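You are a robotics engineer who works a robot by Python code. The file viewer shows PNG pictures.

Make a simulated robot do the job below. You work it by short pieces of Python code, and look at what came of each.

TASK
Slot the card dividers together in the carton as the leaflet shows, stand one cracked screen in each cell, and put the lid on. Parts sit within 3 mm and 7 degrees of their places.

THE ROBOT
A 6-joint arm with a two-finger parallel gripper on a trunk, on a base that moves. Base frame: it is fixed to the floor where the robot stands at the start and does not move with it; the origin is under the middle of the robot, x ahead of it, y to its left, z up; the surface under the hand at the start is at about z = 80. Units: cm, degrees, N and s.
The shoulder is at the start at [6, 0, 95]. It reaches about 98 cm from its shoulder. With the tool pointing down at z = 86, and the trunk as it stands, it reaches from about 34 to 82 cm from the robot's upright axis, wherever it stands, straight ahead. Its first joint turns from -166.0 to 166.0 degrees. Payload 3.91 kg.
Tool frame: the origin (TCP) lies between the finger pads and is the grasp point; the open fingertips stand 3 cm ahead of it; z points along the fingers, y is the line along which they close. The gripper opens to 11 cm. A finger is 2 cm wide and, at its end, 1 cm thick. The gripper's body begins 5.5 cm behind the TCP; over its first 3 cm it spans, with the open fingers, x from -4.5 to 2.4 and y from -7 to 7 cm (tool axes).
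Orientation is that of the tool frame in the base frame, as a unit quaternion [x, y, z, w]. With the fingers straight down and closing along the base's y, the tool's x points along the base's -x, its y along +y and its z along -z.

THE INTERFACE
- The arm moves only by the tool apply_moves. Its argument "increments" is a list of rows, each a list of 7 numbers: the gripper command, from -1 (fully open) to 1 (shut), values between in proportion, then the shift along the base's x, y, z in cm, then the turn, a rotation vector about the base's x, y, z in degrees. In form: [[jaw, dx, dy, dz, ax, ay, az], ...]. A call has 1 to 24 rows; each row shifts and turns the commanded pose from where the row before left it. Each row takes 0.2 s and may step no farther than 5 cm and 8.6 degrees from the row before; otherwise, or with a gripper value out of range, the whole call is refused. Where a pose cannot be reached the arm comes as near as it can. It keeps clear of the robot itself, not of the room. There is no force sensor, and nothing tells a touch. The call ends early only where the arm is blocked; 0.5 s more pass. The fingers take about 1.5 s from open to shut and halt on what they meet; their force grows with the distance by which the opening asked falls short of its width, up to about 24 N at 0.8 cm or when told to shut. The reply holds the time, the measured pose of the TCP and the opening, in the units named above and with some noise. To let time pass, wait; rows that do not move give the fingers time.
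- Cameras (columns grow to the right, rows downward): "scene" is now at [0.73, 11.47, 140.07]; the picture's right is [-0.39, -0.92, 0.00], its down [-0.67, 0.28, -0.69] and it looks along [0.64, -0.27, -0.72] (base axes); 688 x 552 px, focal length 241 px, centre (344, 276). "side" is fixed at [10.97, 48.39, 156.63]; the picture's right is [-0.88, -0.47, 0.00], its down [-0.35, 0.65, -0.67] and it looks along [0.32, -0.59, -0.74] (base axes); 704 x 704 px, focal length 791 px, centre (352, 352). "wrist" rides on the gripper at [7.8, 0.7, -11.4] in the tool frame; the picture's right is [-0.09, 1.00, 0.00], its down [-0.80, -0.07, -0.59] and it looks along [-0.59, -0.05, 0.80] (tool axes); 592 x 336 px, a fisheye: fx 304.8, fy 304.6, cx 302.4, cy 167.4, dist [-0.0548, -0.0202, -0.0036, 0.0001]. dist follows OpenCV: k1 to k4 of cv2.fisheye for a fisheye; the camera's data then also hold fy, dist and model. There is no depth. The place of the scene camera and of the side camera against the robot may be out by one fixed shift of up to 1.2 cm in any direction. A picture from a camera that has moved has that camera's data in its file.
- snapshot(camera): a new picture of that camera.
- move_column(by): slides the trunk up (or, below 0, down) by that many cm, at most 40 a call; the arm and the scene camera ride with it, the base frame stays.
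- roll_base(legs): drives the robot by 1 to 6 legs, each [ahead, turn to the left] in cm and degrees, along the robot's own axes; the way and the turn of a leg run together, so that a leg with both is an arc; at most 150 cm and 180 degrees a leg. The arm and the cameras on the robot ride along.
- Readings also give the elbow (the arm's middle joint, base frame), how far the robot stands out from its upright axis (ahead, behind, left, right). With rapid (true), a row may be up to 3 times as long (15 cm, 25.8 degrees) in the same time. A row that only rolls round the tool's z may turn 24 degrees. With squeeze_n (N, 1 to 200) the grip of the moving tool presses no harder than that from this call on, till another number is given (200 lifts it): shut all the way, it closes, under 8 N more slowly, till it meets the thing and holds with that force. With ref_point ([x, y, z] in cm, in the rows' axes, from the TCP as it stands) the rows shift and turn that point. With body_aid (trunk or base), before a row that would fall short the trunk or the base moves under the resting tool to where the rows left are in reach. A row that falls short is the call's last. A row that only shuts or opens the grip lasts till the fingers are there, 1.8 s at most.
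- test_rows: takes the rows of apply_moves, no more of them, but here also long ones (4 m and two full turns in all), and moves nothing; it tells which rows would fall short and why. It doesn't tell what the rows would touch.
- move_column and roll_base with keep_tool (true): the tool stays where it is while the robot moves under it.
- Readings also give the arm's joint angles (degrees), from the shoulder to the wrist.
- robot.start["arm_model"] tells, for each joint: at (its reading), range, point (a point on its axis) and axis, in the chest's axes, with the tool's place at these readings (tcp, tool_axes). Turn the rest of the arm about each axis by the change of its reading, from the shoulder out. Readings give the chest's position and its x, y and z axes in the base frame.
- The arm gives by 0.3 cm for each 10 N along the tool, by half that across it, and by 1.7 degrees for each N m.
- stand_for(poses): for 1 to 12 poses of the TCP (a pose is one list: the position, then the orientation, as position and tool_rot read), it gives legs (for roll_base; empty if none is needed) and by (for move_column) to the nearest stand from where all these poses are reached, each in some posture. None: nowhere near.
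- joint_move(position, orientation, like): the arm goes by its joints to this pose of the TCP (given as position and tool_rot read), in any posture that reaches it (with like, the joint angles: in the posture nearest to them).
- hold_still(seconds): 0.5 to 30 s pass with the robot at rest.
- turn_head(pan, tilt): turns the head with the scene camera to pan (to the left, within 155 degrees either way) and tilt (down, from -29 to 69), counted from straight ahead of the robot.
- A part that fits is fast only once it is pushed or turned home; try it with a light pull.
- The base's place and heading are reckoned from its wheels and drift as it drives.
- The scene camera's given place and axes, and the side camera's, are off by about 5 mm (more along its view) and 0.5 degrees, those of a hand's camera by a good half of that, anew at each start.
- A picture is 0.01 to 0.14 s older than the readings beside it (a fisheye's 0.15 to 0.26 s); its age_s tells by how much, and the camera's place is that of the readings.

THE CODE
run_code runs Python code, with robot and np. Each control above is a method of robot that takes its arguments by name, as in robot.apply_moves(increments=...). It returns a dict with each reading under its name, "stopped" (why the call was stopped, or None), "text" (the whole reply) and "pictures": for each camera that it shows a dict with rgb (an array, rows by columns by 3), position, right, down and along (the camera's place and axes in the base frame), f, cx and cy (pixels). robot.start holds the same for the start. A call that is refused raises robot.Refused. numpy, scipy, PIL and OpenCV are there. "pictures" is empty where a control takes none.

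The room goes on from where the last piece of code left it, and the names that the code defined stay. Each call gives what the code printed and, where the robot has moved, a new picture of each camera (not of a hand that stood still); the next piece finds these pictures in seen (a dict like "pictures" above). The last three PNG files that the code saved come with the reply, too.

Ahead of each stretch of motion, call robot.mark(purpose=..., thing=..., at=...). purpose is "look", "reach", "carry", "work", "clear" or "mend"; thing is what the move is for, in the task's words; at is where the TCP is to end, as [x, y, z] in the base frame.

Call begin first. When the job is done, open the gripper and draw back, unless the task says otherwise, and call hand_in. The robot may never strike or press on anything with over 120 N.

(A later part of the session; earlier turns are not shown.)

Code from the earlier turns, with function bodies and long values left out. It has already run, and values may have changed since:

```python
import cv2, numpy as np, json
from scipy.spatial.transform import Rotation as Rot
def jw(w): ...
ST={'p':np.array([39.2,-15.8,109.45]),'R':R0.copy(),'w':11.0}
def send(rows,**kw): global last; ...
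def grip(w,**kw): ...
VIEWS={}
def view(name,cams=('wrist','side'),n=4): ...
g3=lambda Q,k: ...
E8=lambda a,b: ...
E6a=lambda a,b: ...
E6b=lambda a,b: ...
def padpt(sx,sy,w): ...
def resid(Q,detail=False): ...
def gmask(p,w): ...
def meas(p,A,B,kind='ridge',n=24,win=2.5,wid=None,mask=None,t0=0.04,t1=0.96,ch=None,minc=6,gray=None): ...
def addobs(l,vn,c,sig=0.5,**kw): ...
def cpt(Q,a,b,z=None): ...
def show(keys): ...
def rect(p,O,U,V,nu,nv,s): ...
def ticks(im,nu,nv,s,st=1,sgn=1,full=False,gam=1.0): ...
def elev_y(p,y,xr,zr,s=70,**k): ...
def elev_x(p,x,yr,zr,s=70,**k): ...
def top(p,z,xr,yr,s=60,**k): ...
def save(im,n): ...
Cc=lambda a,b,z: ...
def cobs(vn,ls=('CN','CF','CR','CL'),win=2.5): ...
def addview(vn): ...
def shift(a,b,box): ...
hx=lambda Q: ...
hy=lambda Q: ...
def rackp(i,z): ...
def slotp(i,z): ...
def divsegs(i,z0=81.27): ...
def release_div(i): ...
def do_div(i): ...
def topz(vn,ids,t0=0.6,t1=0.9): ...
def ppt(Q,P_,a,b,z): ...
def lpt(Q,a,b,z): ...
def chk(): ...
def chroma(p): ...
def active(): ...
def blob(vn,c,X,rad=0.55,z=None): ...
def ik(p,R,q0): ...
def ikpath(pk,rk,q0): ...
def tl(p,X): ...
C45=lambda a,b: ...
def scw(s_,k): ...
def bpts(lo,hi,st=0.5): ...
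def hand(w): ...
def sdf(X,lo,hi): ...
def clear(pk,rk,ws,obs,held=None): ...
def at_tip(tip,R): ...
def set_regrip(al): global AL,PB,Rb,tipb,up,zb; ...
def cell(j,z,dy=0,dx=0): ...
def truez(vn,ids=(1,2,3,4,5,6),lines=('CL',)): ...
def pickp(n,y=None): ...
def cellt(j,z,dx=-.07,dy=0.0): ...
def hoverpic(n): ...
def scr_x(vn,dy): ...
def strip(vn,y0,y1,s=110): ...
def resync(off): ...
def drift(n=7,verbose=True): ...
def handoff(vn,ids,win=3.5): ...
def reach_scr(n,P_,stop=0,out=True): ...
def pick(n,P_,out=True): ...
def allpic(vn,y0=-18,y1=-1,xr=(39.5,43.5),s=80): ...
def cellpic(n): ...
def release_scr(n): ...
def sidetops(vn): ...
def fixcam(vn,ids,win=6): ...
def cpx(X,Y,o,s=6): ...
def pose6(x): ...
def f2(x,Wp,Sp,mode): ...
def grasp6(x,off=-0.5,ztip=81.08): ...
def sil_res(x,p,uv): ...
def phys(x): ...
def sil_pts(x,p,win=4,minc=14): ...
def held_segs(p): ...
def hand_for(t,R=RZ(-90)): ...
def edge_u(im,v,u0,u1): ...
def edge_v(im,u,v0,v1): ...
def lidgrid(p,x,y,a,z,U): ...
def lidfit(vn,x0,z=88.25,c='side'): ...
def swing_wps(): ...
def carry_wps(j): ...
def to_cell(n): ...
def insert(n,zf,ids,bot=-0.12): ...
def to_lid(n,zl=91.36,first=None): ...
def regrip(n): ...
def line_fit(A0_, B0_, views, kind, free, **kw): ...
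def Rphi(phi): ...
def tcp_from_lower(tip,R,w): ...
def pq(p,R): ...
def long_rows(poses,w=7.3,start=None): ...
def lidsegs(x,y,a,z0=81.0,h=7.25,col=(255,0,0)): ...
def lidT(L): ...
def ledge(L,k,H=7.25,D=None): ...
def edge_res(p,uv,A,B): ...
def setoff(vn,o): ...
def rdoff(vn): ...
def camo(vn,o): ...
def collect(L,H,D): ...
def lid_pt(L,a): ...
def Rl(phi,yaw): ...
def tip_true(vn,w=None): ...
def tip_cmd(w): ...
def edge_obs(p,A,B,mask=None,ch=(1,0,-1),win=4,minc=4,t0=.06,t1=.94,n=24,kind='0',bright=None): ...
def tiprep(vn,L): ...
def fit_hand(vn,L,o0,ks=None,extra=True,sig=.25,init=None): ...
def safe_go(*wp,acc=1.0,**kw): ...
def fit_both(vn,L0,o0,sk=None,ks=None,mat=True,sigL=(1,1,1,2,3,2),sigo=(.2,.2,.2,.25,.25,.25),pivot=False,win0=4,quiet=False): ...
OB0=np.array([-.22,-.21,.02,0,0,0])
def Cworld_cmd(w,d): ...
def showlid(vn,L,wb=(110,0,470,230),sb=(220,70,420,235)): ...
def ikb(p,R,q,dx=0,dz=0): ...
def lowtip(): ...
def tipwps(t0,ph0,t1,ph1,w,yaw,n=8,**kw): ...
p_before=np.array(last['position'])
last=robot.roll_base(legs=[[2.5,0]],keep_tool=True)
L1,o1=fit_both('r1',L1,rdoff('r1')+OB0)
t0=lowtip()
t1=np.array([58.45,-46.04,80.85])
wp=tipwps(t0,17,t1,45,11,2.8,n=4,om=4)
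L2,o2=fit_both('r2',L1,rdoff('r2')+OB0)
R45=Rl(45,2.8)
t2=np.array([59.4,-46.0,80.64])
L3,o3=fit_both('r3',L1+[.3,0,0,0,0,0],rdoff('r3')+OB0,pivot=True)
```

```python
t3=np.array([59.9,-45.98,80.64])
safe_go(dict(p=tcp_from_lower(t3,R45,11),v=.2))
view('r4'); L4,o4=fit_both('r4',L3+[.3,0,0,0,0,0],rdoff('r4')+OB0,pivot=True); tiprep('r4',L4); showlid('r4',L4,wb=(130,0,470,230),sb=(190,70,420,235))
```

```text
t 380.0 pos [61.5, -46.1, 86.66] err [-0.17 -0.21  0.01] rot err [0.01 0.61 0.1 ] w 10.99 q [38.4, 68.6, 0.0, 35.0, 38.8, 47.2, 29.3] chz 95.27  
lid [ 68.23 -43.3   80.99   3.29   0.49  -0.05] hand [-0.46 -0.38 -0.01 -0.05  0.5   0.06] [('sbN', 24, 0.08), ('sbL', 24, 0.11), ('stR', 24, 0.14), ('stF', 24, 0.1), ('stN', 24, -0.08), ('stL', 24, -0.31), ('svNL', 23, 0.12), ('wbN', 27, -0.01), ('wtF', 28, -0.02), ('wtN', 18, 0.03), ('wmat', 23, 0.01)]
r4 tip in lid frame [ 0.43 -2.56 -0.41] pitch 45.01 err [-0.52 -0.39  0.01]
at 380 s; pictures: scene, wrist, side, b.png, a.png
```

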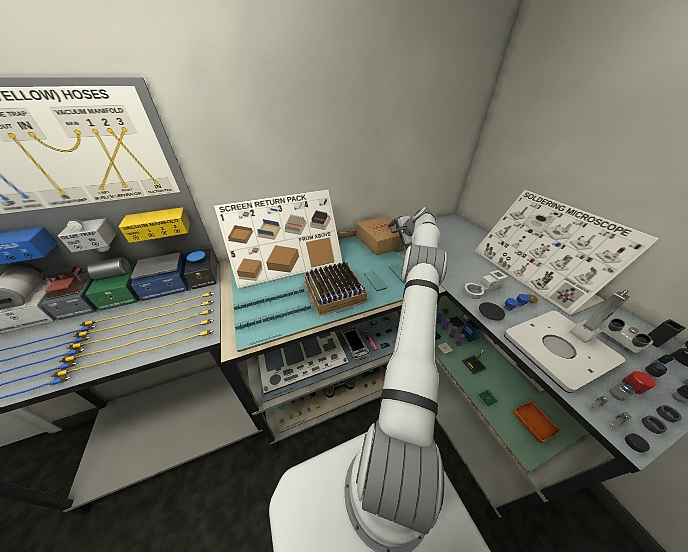

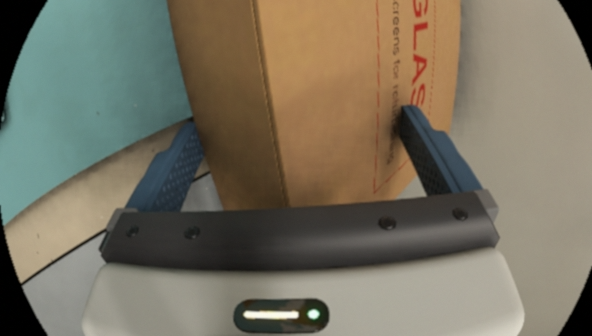

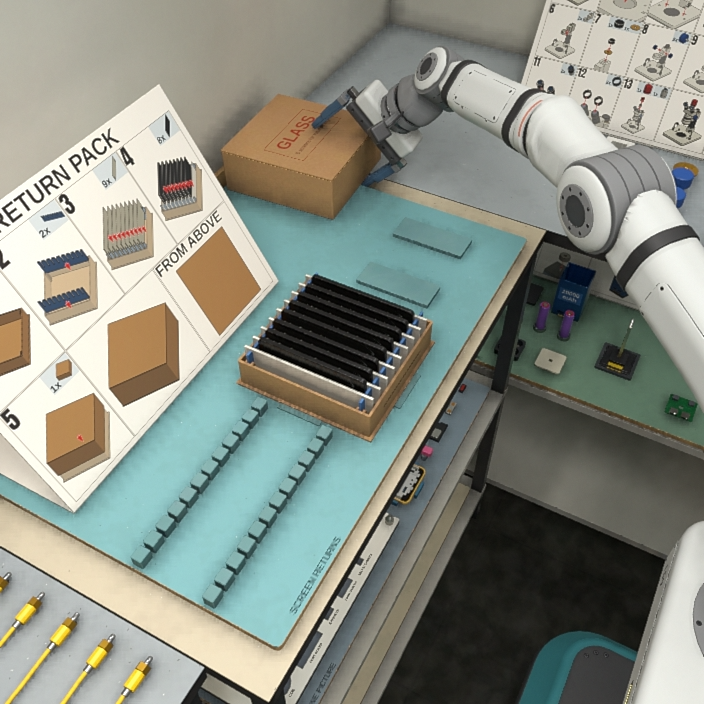

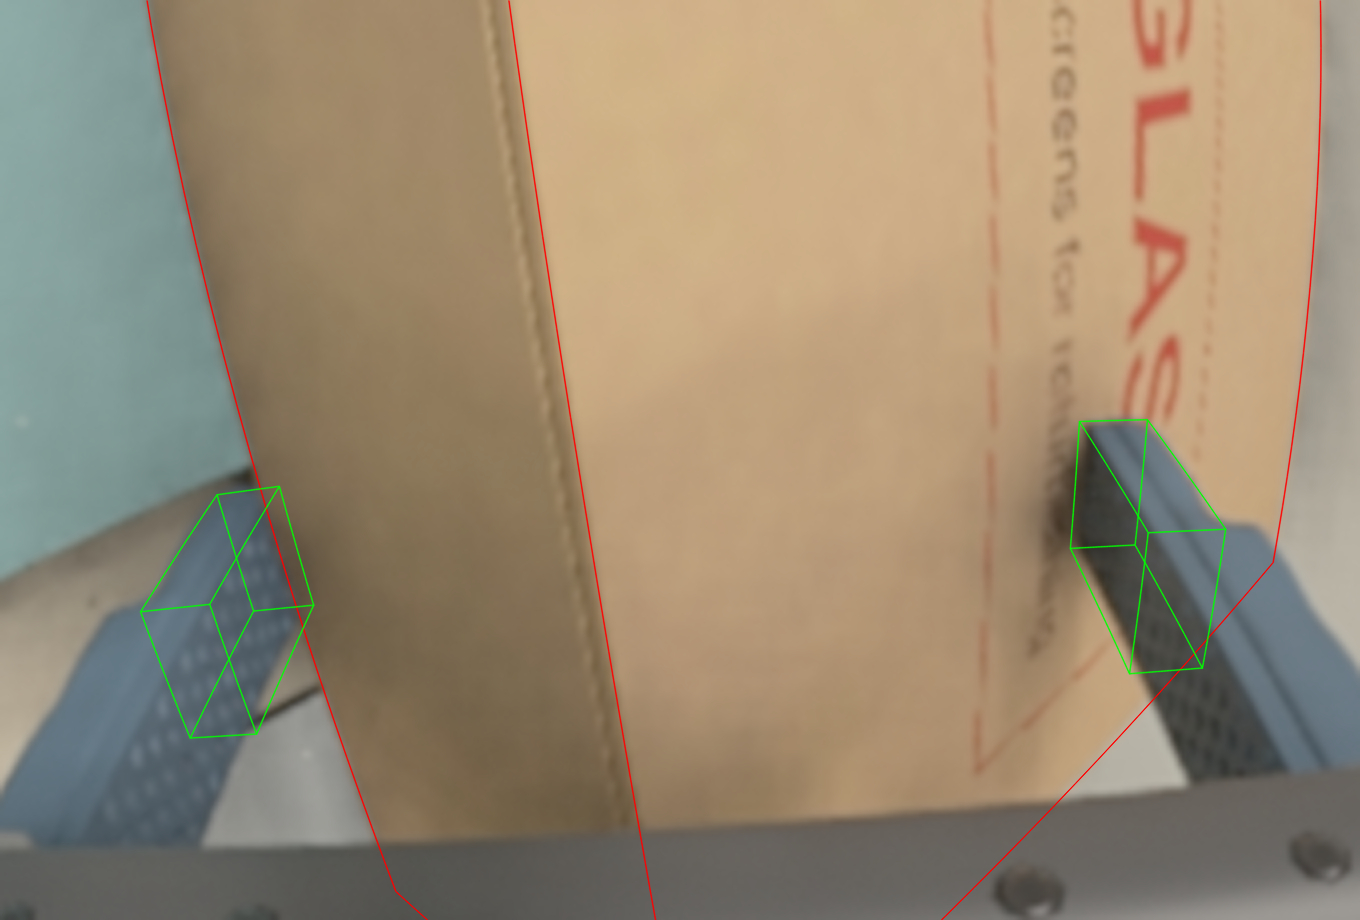

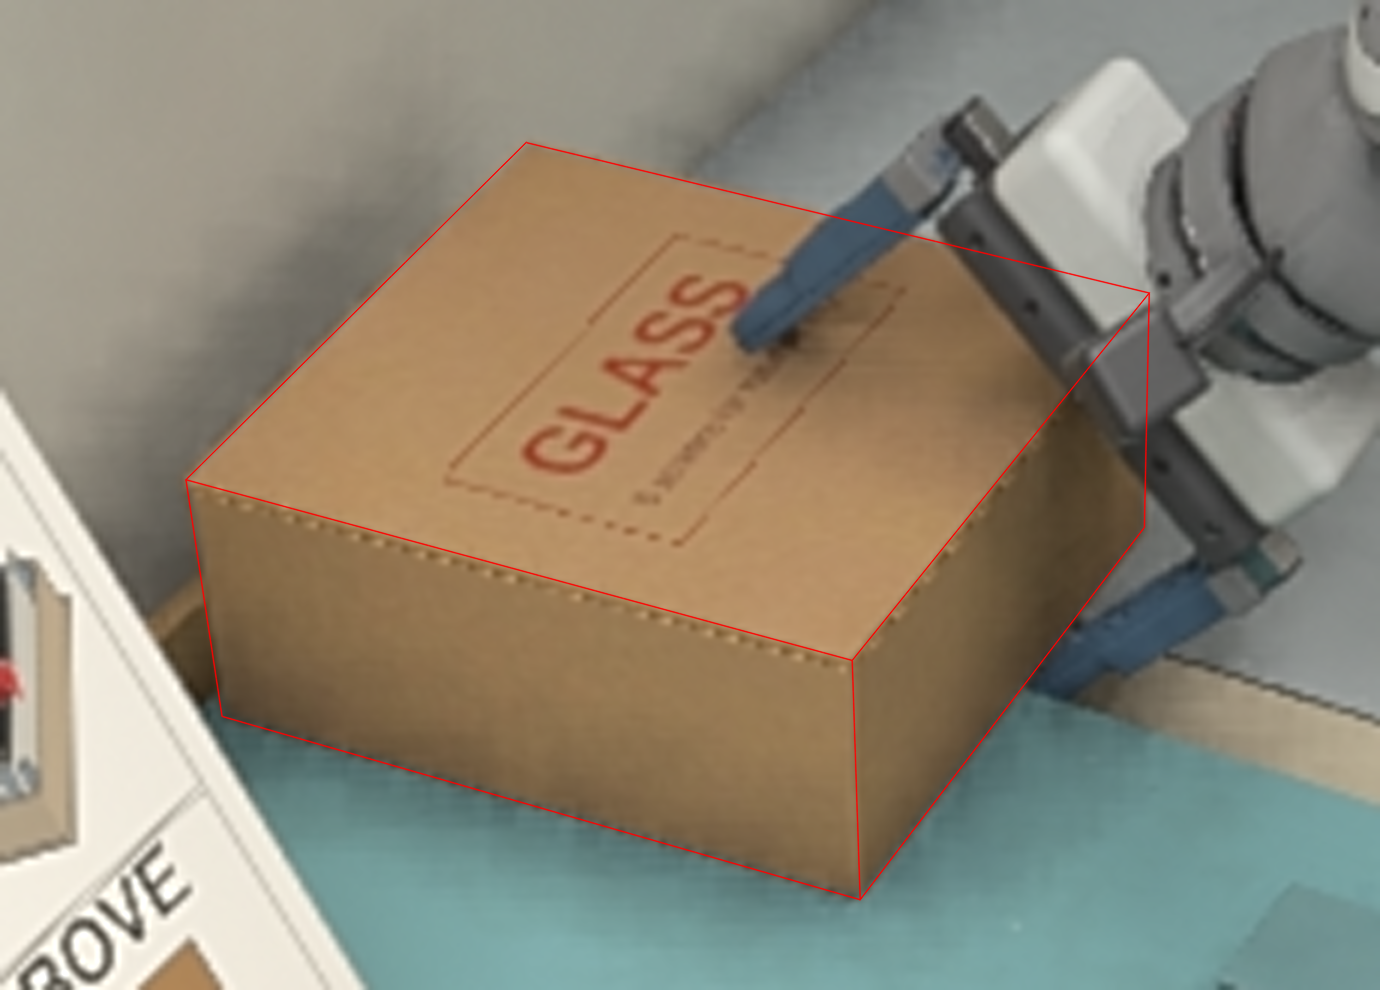

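```python
ta=np.array([59.78,-45.98,80.82]); tb=np.array([59.68,-45.98,81.2])
robot.mark(purpose='mend',thing='lid',at=tcp_from_lower(tb,Rl(16,2.8),11).round(1).tolist())
wp=tipwps(lowtip(),45,ta,39,11,2.8,n=1,om=2)+tipwps(ta,39,tb,16,11,2.8,n=4,om=2.4); wp[-1]['r']=0
safe_go(*wp,acc=.5)
view('r5'); L5,o5=fit_both('r5',L4+[0,0,.2,0,1.3,0],rdoff('r5')+OB0,pivot=True); tiprep('r5',L5); showlid('r5',L5,wb=(130,0,470,230),sb=(190,70,420,235))
```

```text
t 383.2 pos [58.27, -46.18, 87.43] err [-0.04 -0.13  0.12] rot err [ 0.23  0.22 -0.29] w 10.99 q [43.0, 60.9, 0.0, 64.4, 103.2, 44.8, -33.9] chz 95.27  
lid [ 68.21 -43.26  81.07   3.12   0.99  -0.02] hand [-0.17 -0.43 -0.07 -0.06  0.42 -0.3 ] [('sbN', 24, 0.09), ('sbL', 24, 0.09), ('stR', 24, 0.16), ('stF', 24, 0.04), ('stN', 24, 0.08), ('stL', 24, -0.32), ('svNL', 23, 0.15), ('wbN', 27, -0.02), ('wtR', 32, -0.06), ('wtF', 25, 0.14), ('wtN', 22, -0.05), ('wmat', 22, -0.01)]
r5 tip in lid frame [ 0.53 -2.68 -0.1 ] pitch 15.43 err [-0.21 -0.44 -0.08]
at 383 s; pictures: scene, wrist, side, b.png, a.png
```

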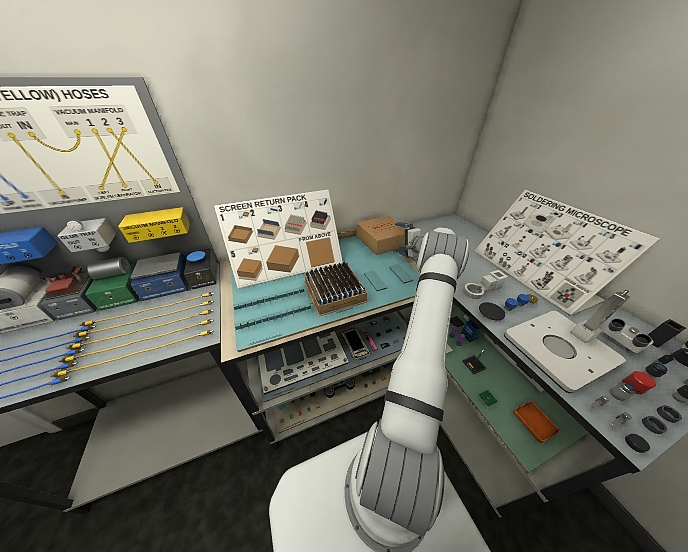

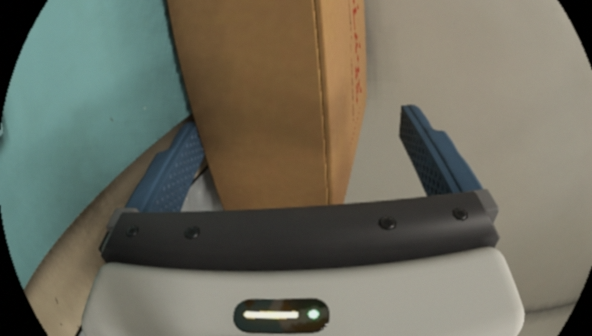

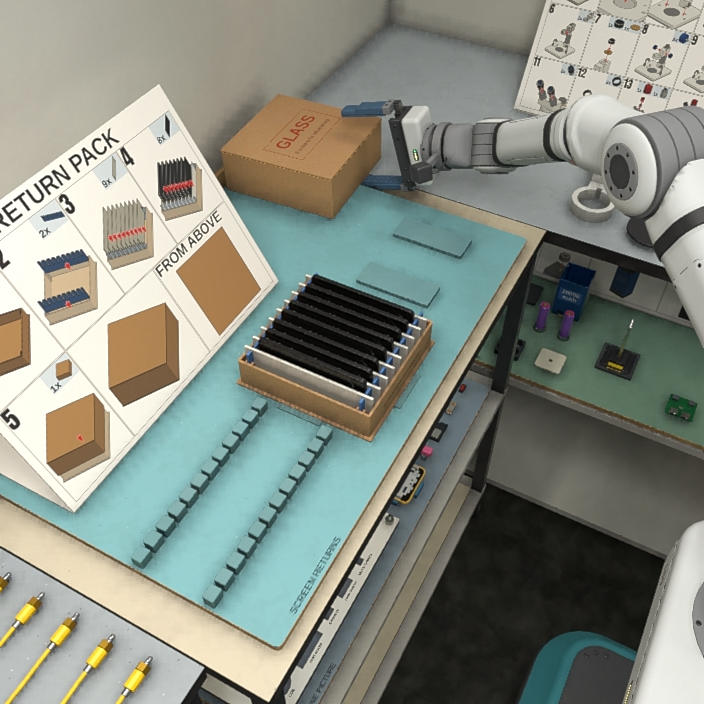

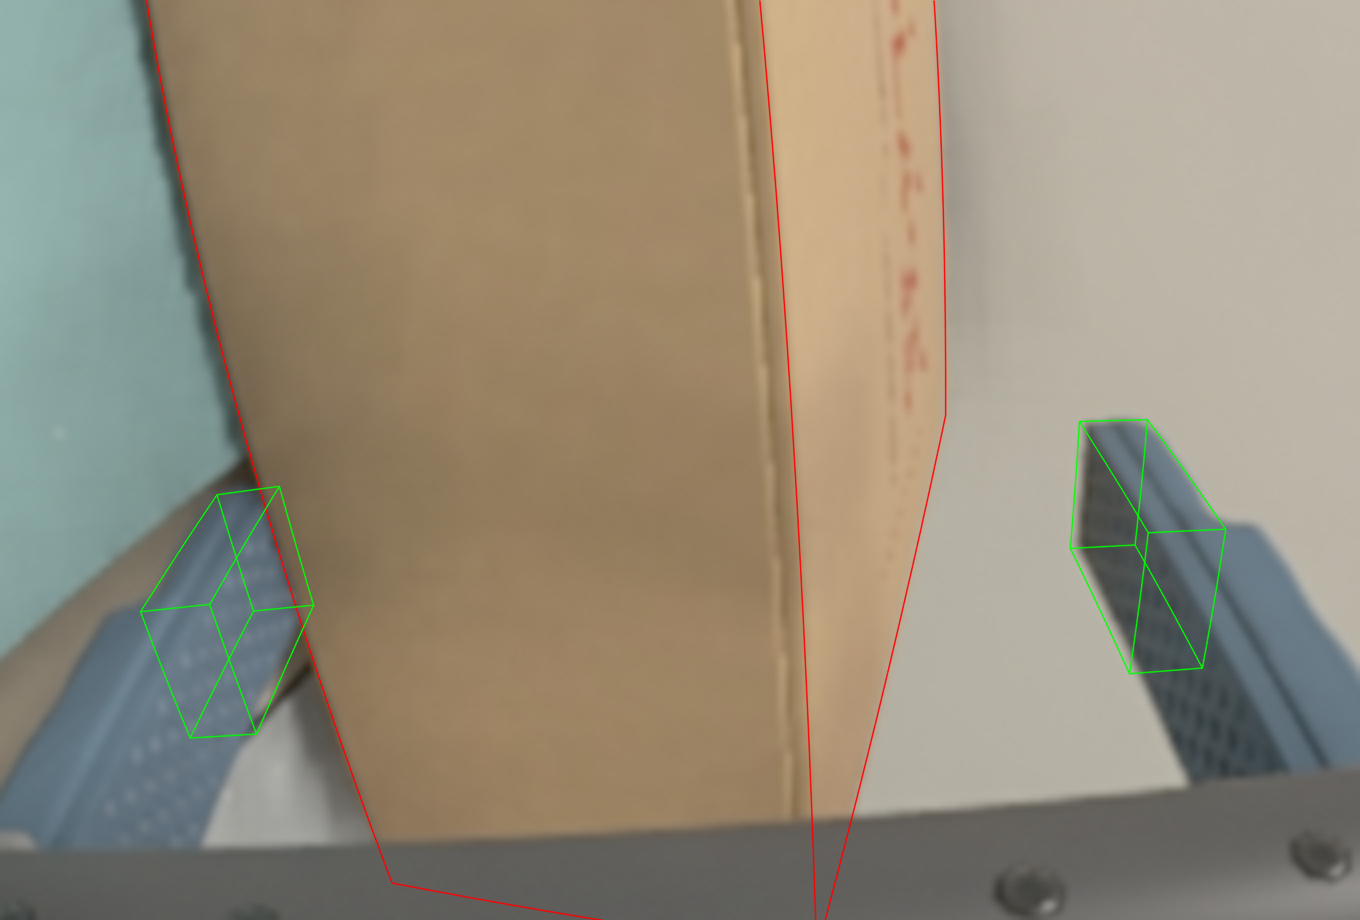

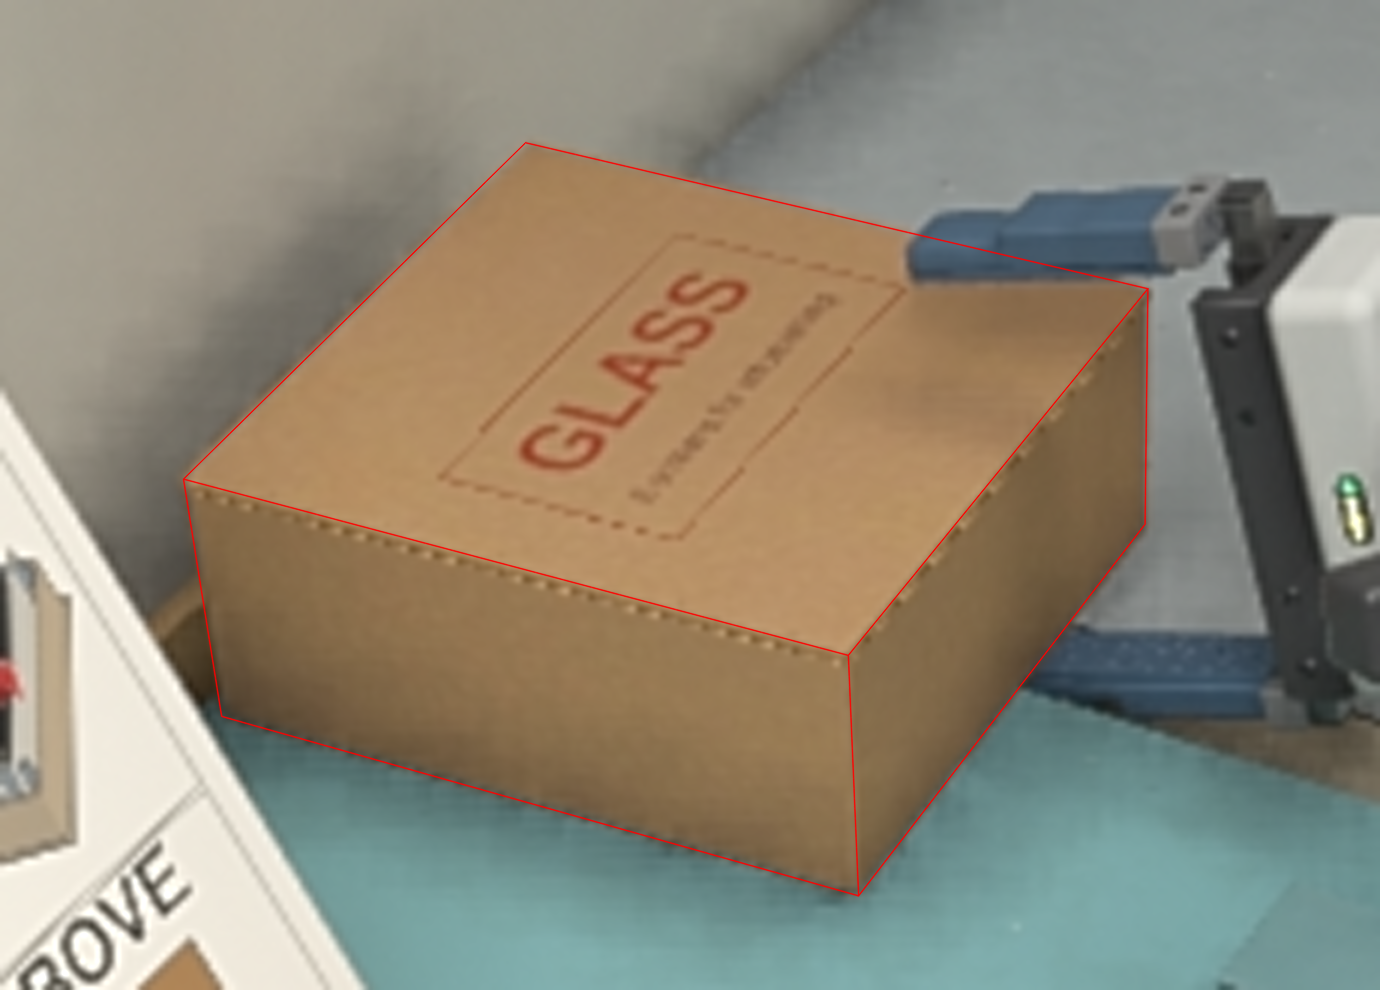

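```python
Re=Rl(14.5,3.0); te=np.array([59.63,-45.97,82.68]); pe=tcp_from_lower(te,Re,8.0)
robot.mark(purpose='reach',thing='lid',at=pe.round(1).tolist())
dp=pe-ST['p']; dr=np.degrees(Rot.from_matrix(Re@ST['R'].T).as_rotvec()); print(dp,dr)
ws=[10.4,9.8,9.2,8.6,8.0,8.0,8.0]; fr=[.08,.2,.2,.2,.2,.12,0]
send([[jw(w)]+(dp*f).tolist()+(dr*f).tolist() for w,f in zip(ws,fr)],squeeze_n=12)
view('r6'); L6,o6=fit_both('r6',L5+[0,0,.75,0,4.5,0],rdoff('r6')+OB0,pivot=True); tiprep('r6',L6); showlid('r6',L6,wb=(130,0,470,230),sb=(190,60,420,235))
```

```text
[-0.58 -0.02 -0.01] [ 0.08 -1.5   0.2 ]
t 384.9 pos [57.76, -46.15, 87.43] err [ 0.03 -0.08  0.13] rot err [ 0.08  0.27 -0.07] w 8.02 q [43.5, 60.7, 0.0, 65.7, 105.0, 46.5, -36.3] chz 95.27  
lid [ 68.09 -43.26  81.77   2.95   5.31  -0.01] hand [-0.2  -0.33 -0.11 -0.05  0.93 -0.24] [('sbN', 24, 0.07), ('sbL', 24, 0.0), ('stR', 24, 0.11), ('stF', 24, -0.14), ('stN', 24, 0.25), ('stL', 24, -0.27), ('svNL', 24, 0.2), ('wbN', 26, -0.01), ('wtR', 34, -0.2), ('wtF', 25, 0.27), ('wtN', 25, -0.02), ('wmat', 24, -0.03)]
r6 tip in lid frame [ 0.51 -2.59 -0.07] pitch 10.12 err [-0.28 -0.34 -0.14]
at 385 s; pictures: scene, wrist, side, b.png, a.png
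```

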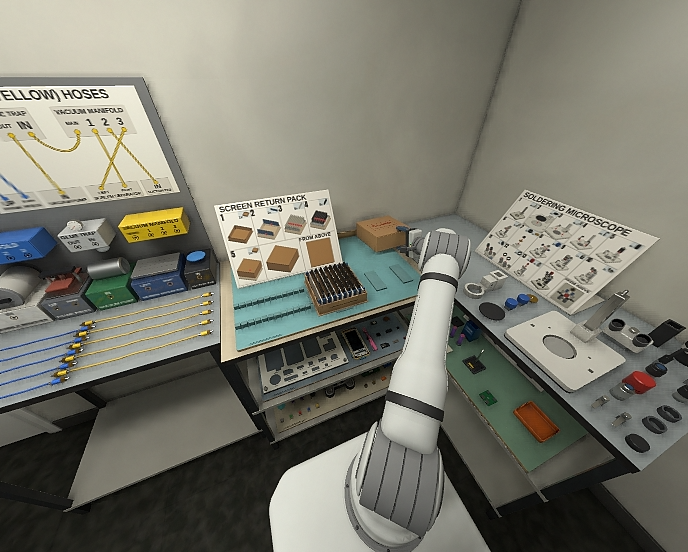

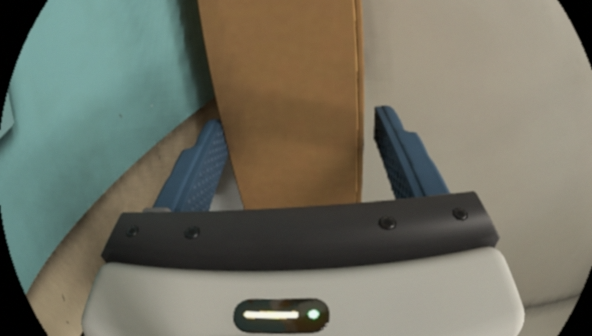

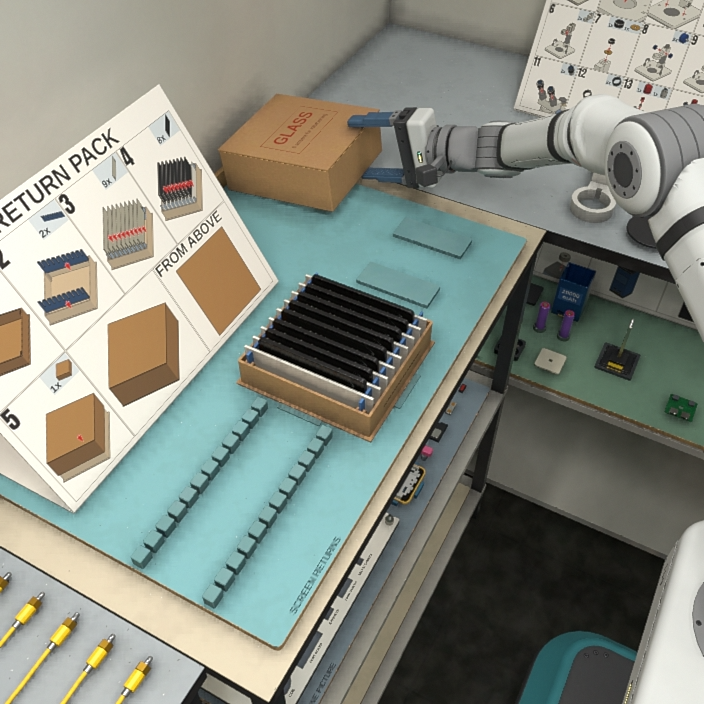

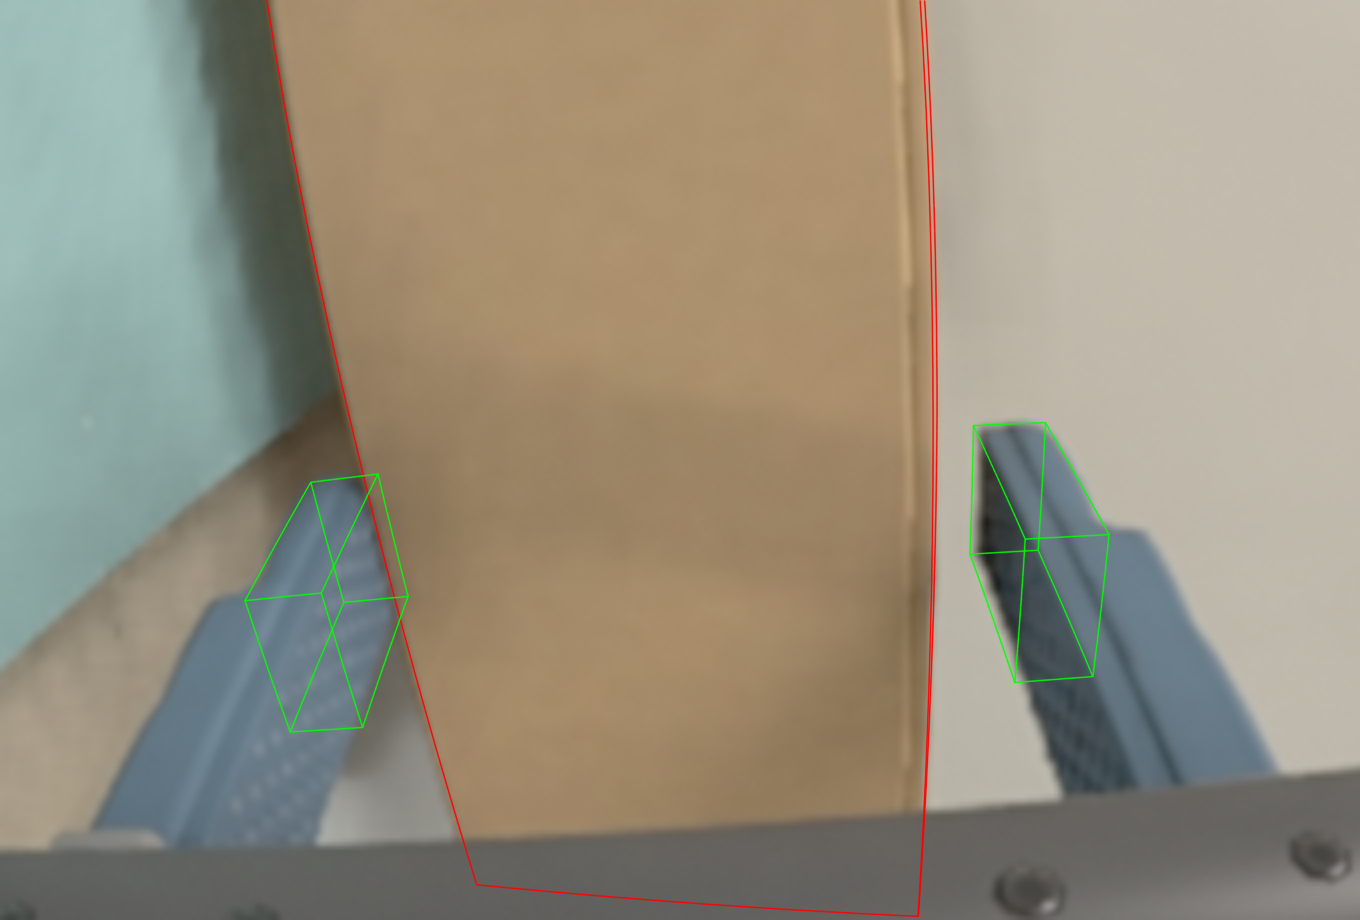

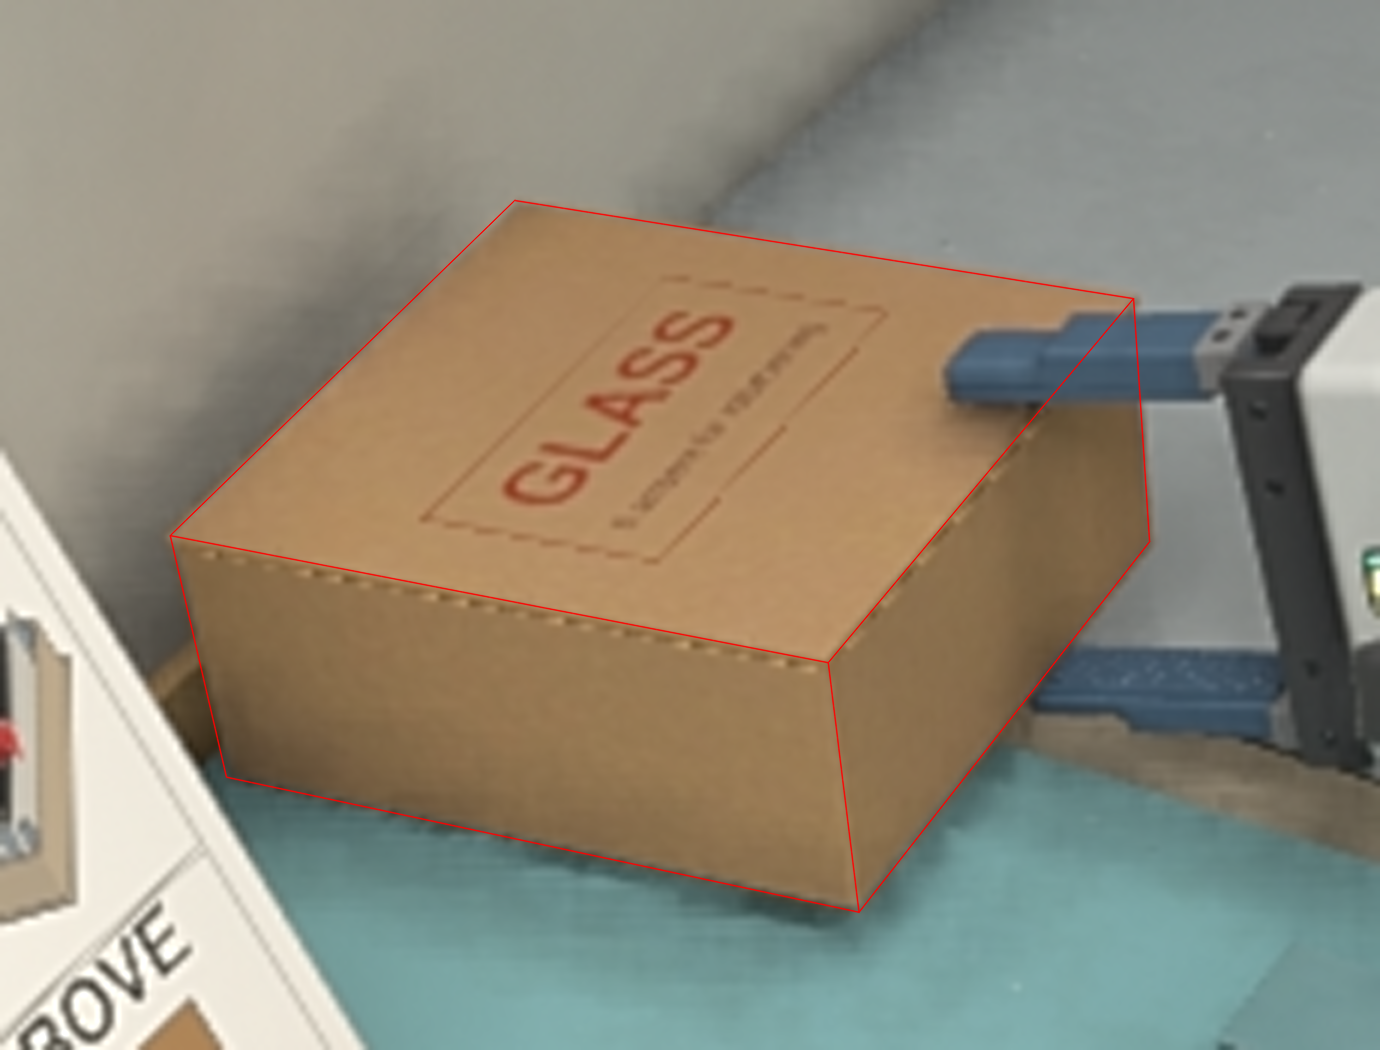

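```python
grip(6.4,squeeze_n=12)
view('r7'); L7,o7=fit_both('r7',L6+[0,0,.12,0,.7,0],rdoff('r7')+OB0,pivot=True); tiprep('r7',L7); showlid('r7',L7,wb=(130,0,470,230),sb=(190,60,420,235))
```

```text
t 386.2 pos [57.79, -46.14, 87.4] err [ 0.06 -0.07  0.1 ] rot err [-0.1   0.22 -0.1 ] w 7.4 q [43.5, 60.7, 0.0, 65.7, 105.4, 46.6, -36.8] chz 95.29  
lid [ 68.16 -43.39  81.86   2.94   5.76  -0.18] hand [-0.16 -0.43 -0.23 -0.09  0.44 -0.19] [('sbN', 24, -0.03), ('sbL', 24, -0.05), ('stR', 24, 0.27), ('stF', 24, 0.03), ('stN', 24, 0.17), ('stL', 24, -0.3), ('svNL', 24, 0.16), ('wbN', 26, -0.01), ('wtF', 25, 0.11), ('wtN', 13, 0.0), ('wmat', 24, -0.03)]
r7 tip in lid frame [ 0.6  -2.57 -0.03] pitch 9.18 err [-0.19 -0.44 -0.24]
at 386 s; pictures: scene, wrist, side, b.png, a.png
```

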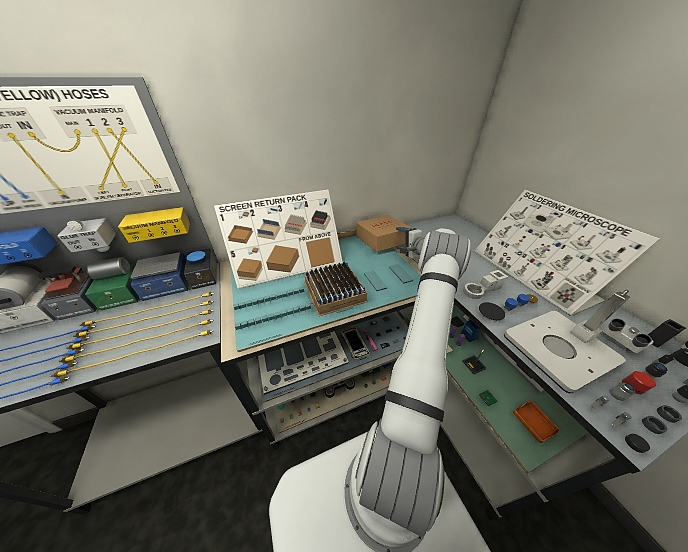

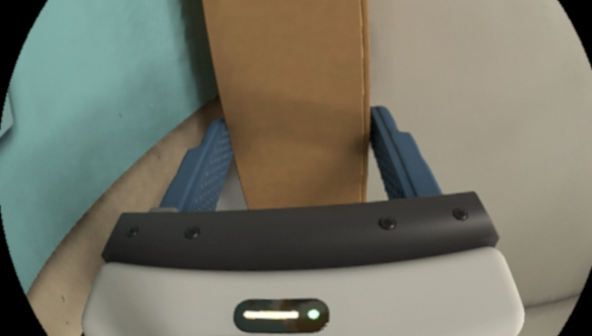

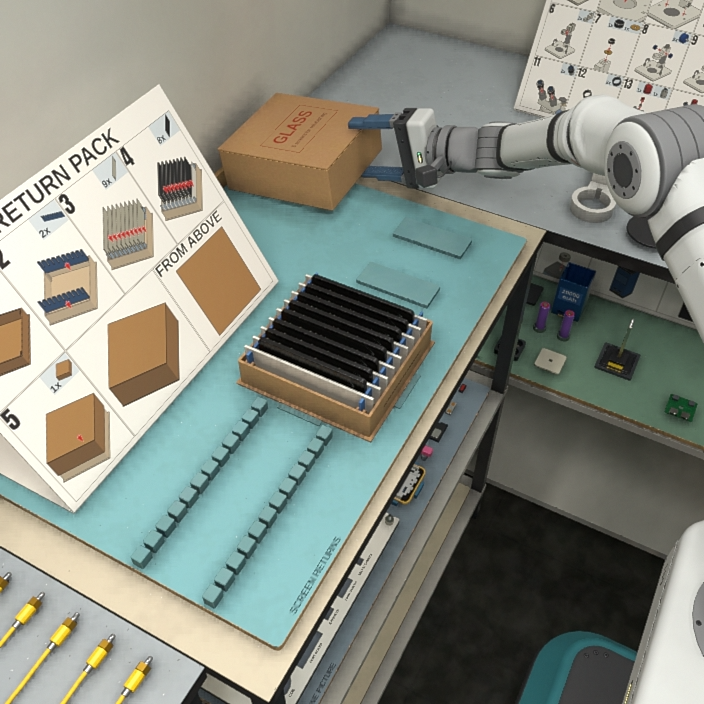

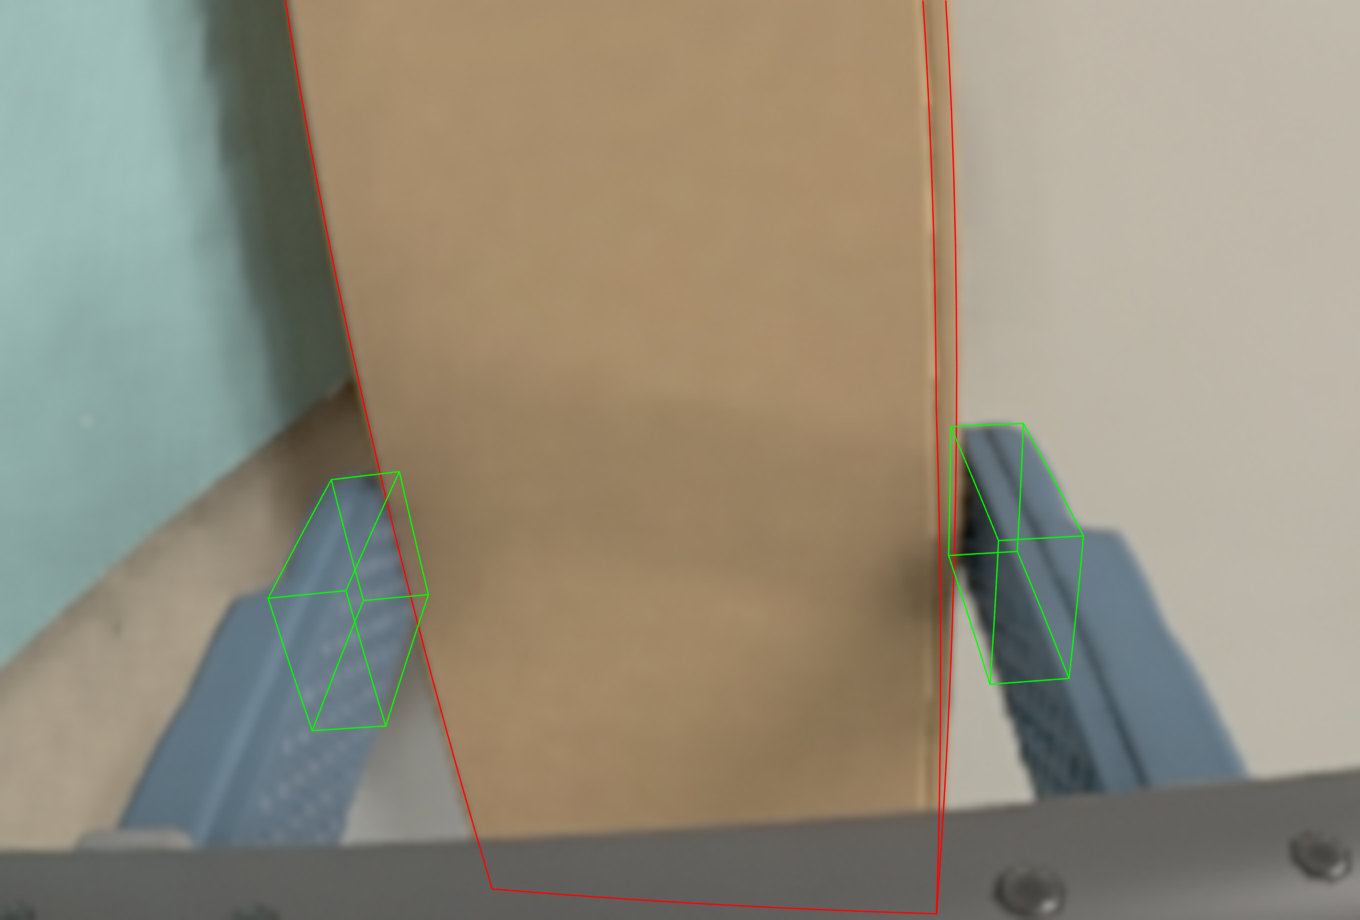

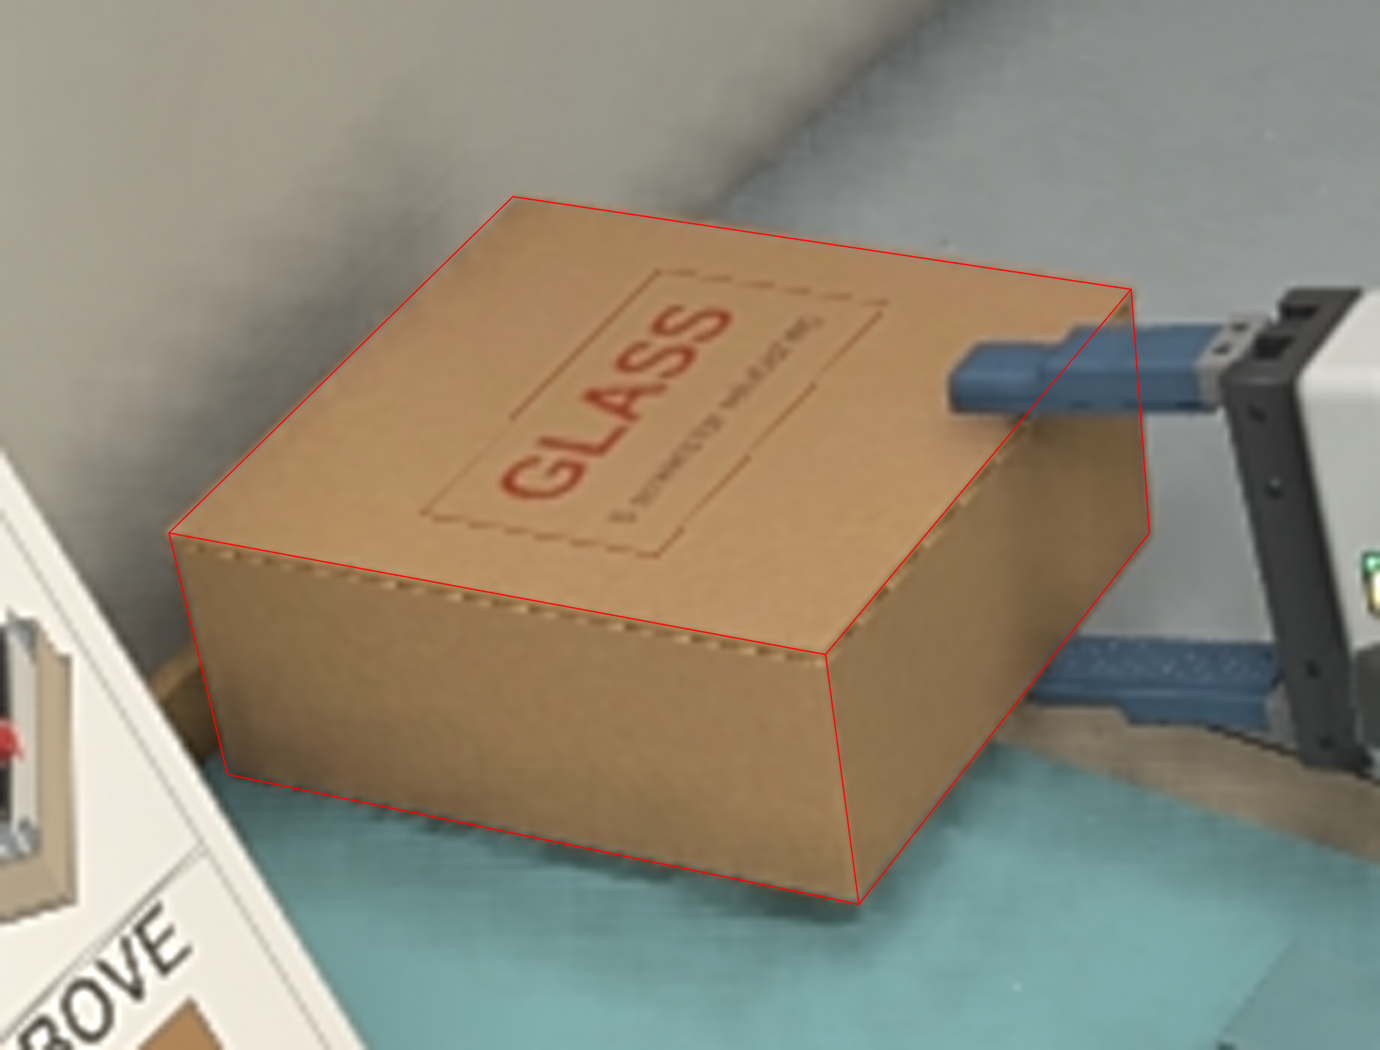

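```python
WL=7.45
def ltip(): return ST['p']+ST['R']@[0,-WL/2,3]
def lpose(tip,R,**kw): return dict(p=tcp_from_lower(tip,R,WL),R=R,**kw)
tt=ltip(); print(tt)
w1=lpose(tt+[-1.5,0.2,0.0],Rl(11.5,2.5),v=.5,om=1.2)
robot.mark(purpose='carry',thing='lid',at=w1['p'].round(1).tolist())
safe_go(w1,acc=.4)
view('r8'); L8,o8=fit_both('r8',L7+[-1.5,.12,.5,-.5,-3,0],rdoff('r8')+OB0); tiprep('r8',L8); showlid('r8',L8,wb=(130,0,470,230),sb=(190,60,420,235))
for k,v_ in VIEWS.items():
    if 'scene' in v_: print(k,np.round(v_['scene']['position'],1),np.round(v_['scene']['along'],2))
```

```text
[ 59.7  -45.97  82.95]
t 387.5 pos [55.99, -45.82, 87.38] err [-0.01  0.04  0.19] rot err [-0.04  0.5   0.09] w 7.4 q [44.4, 59.2, 0.0, 70.6, 110.6, 49.7, -42.8] chz 95.29  
lid [ 66.56 -42.95  82.62   2.43   3.13  -0.15] hand [-0.25 -0.26  0.12 -0.11  0.77 -0.08] [('sbN', 24, 0.07), ('sbL', 24, 0.03), ('stR', 24, 0.04), ('stF', 24, -0.17), ('stN', 24, 0.23), ('stL', 24, -0.21), ('svNL', 24, 0.16), ('wbN', 25, -0.0), ('wtF', 25, 0.14), ('wtN', 15, -0.05), ('wmat', 24, -0.04)]
r8 tip in lid frame [ 0.63 -2.71 -0.04] pitch 9.15 err [-0.31 -0.27  0.09]
v0 [  0.7  11.5 140.1] [ 0.64 -0.27 -0.72]
s6y [  0.7  11.5 140.1] [ 0.64 -0.27 -0.72]
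r0 [-19.3  11.4 141.4] [ 0.71 -0.28 -0.64]
at 387 s; pictures: scene, wrist, side, b.png, a.png
```

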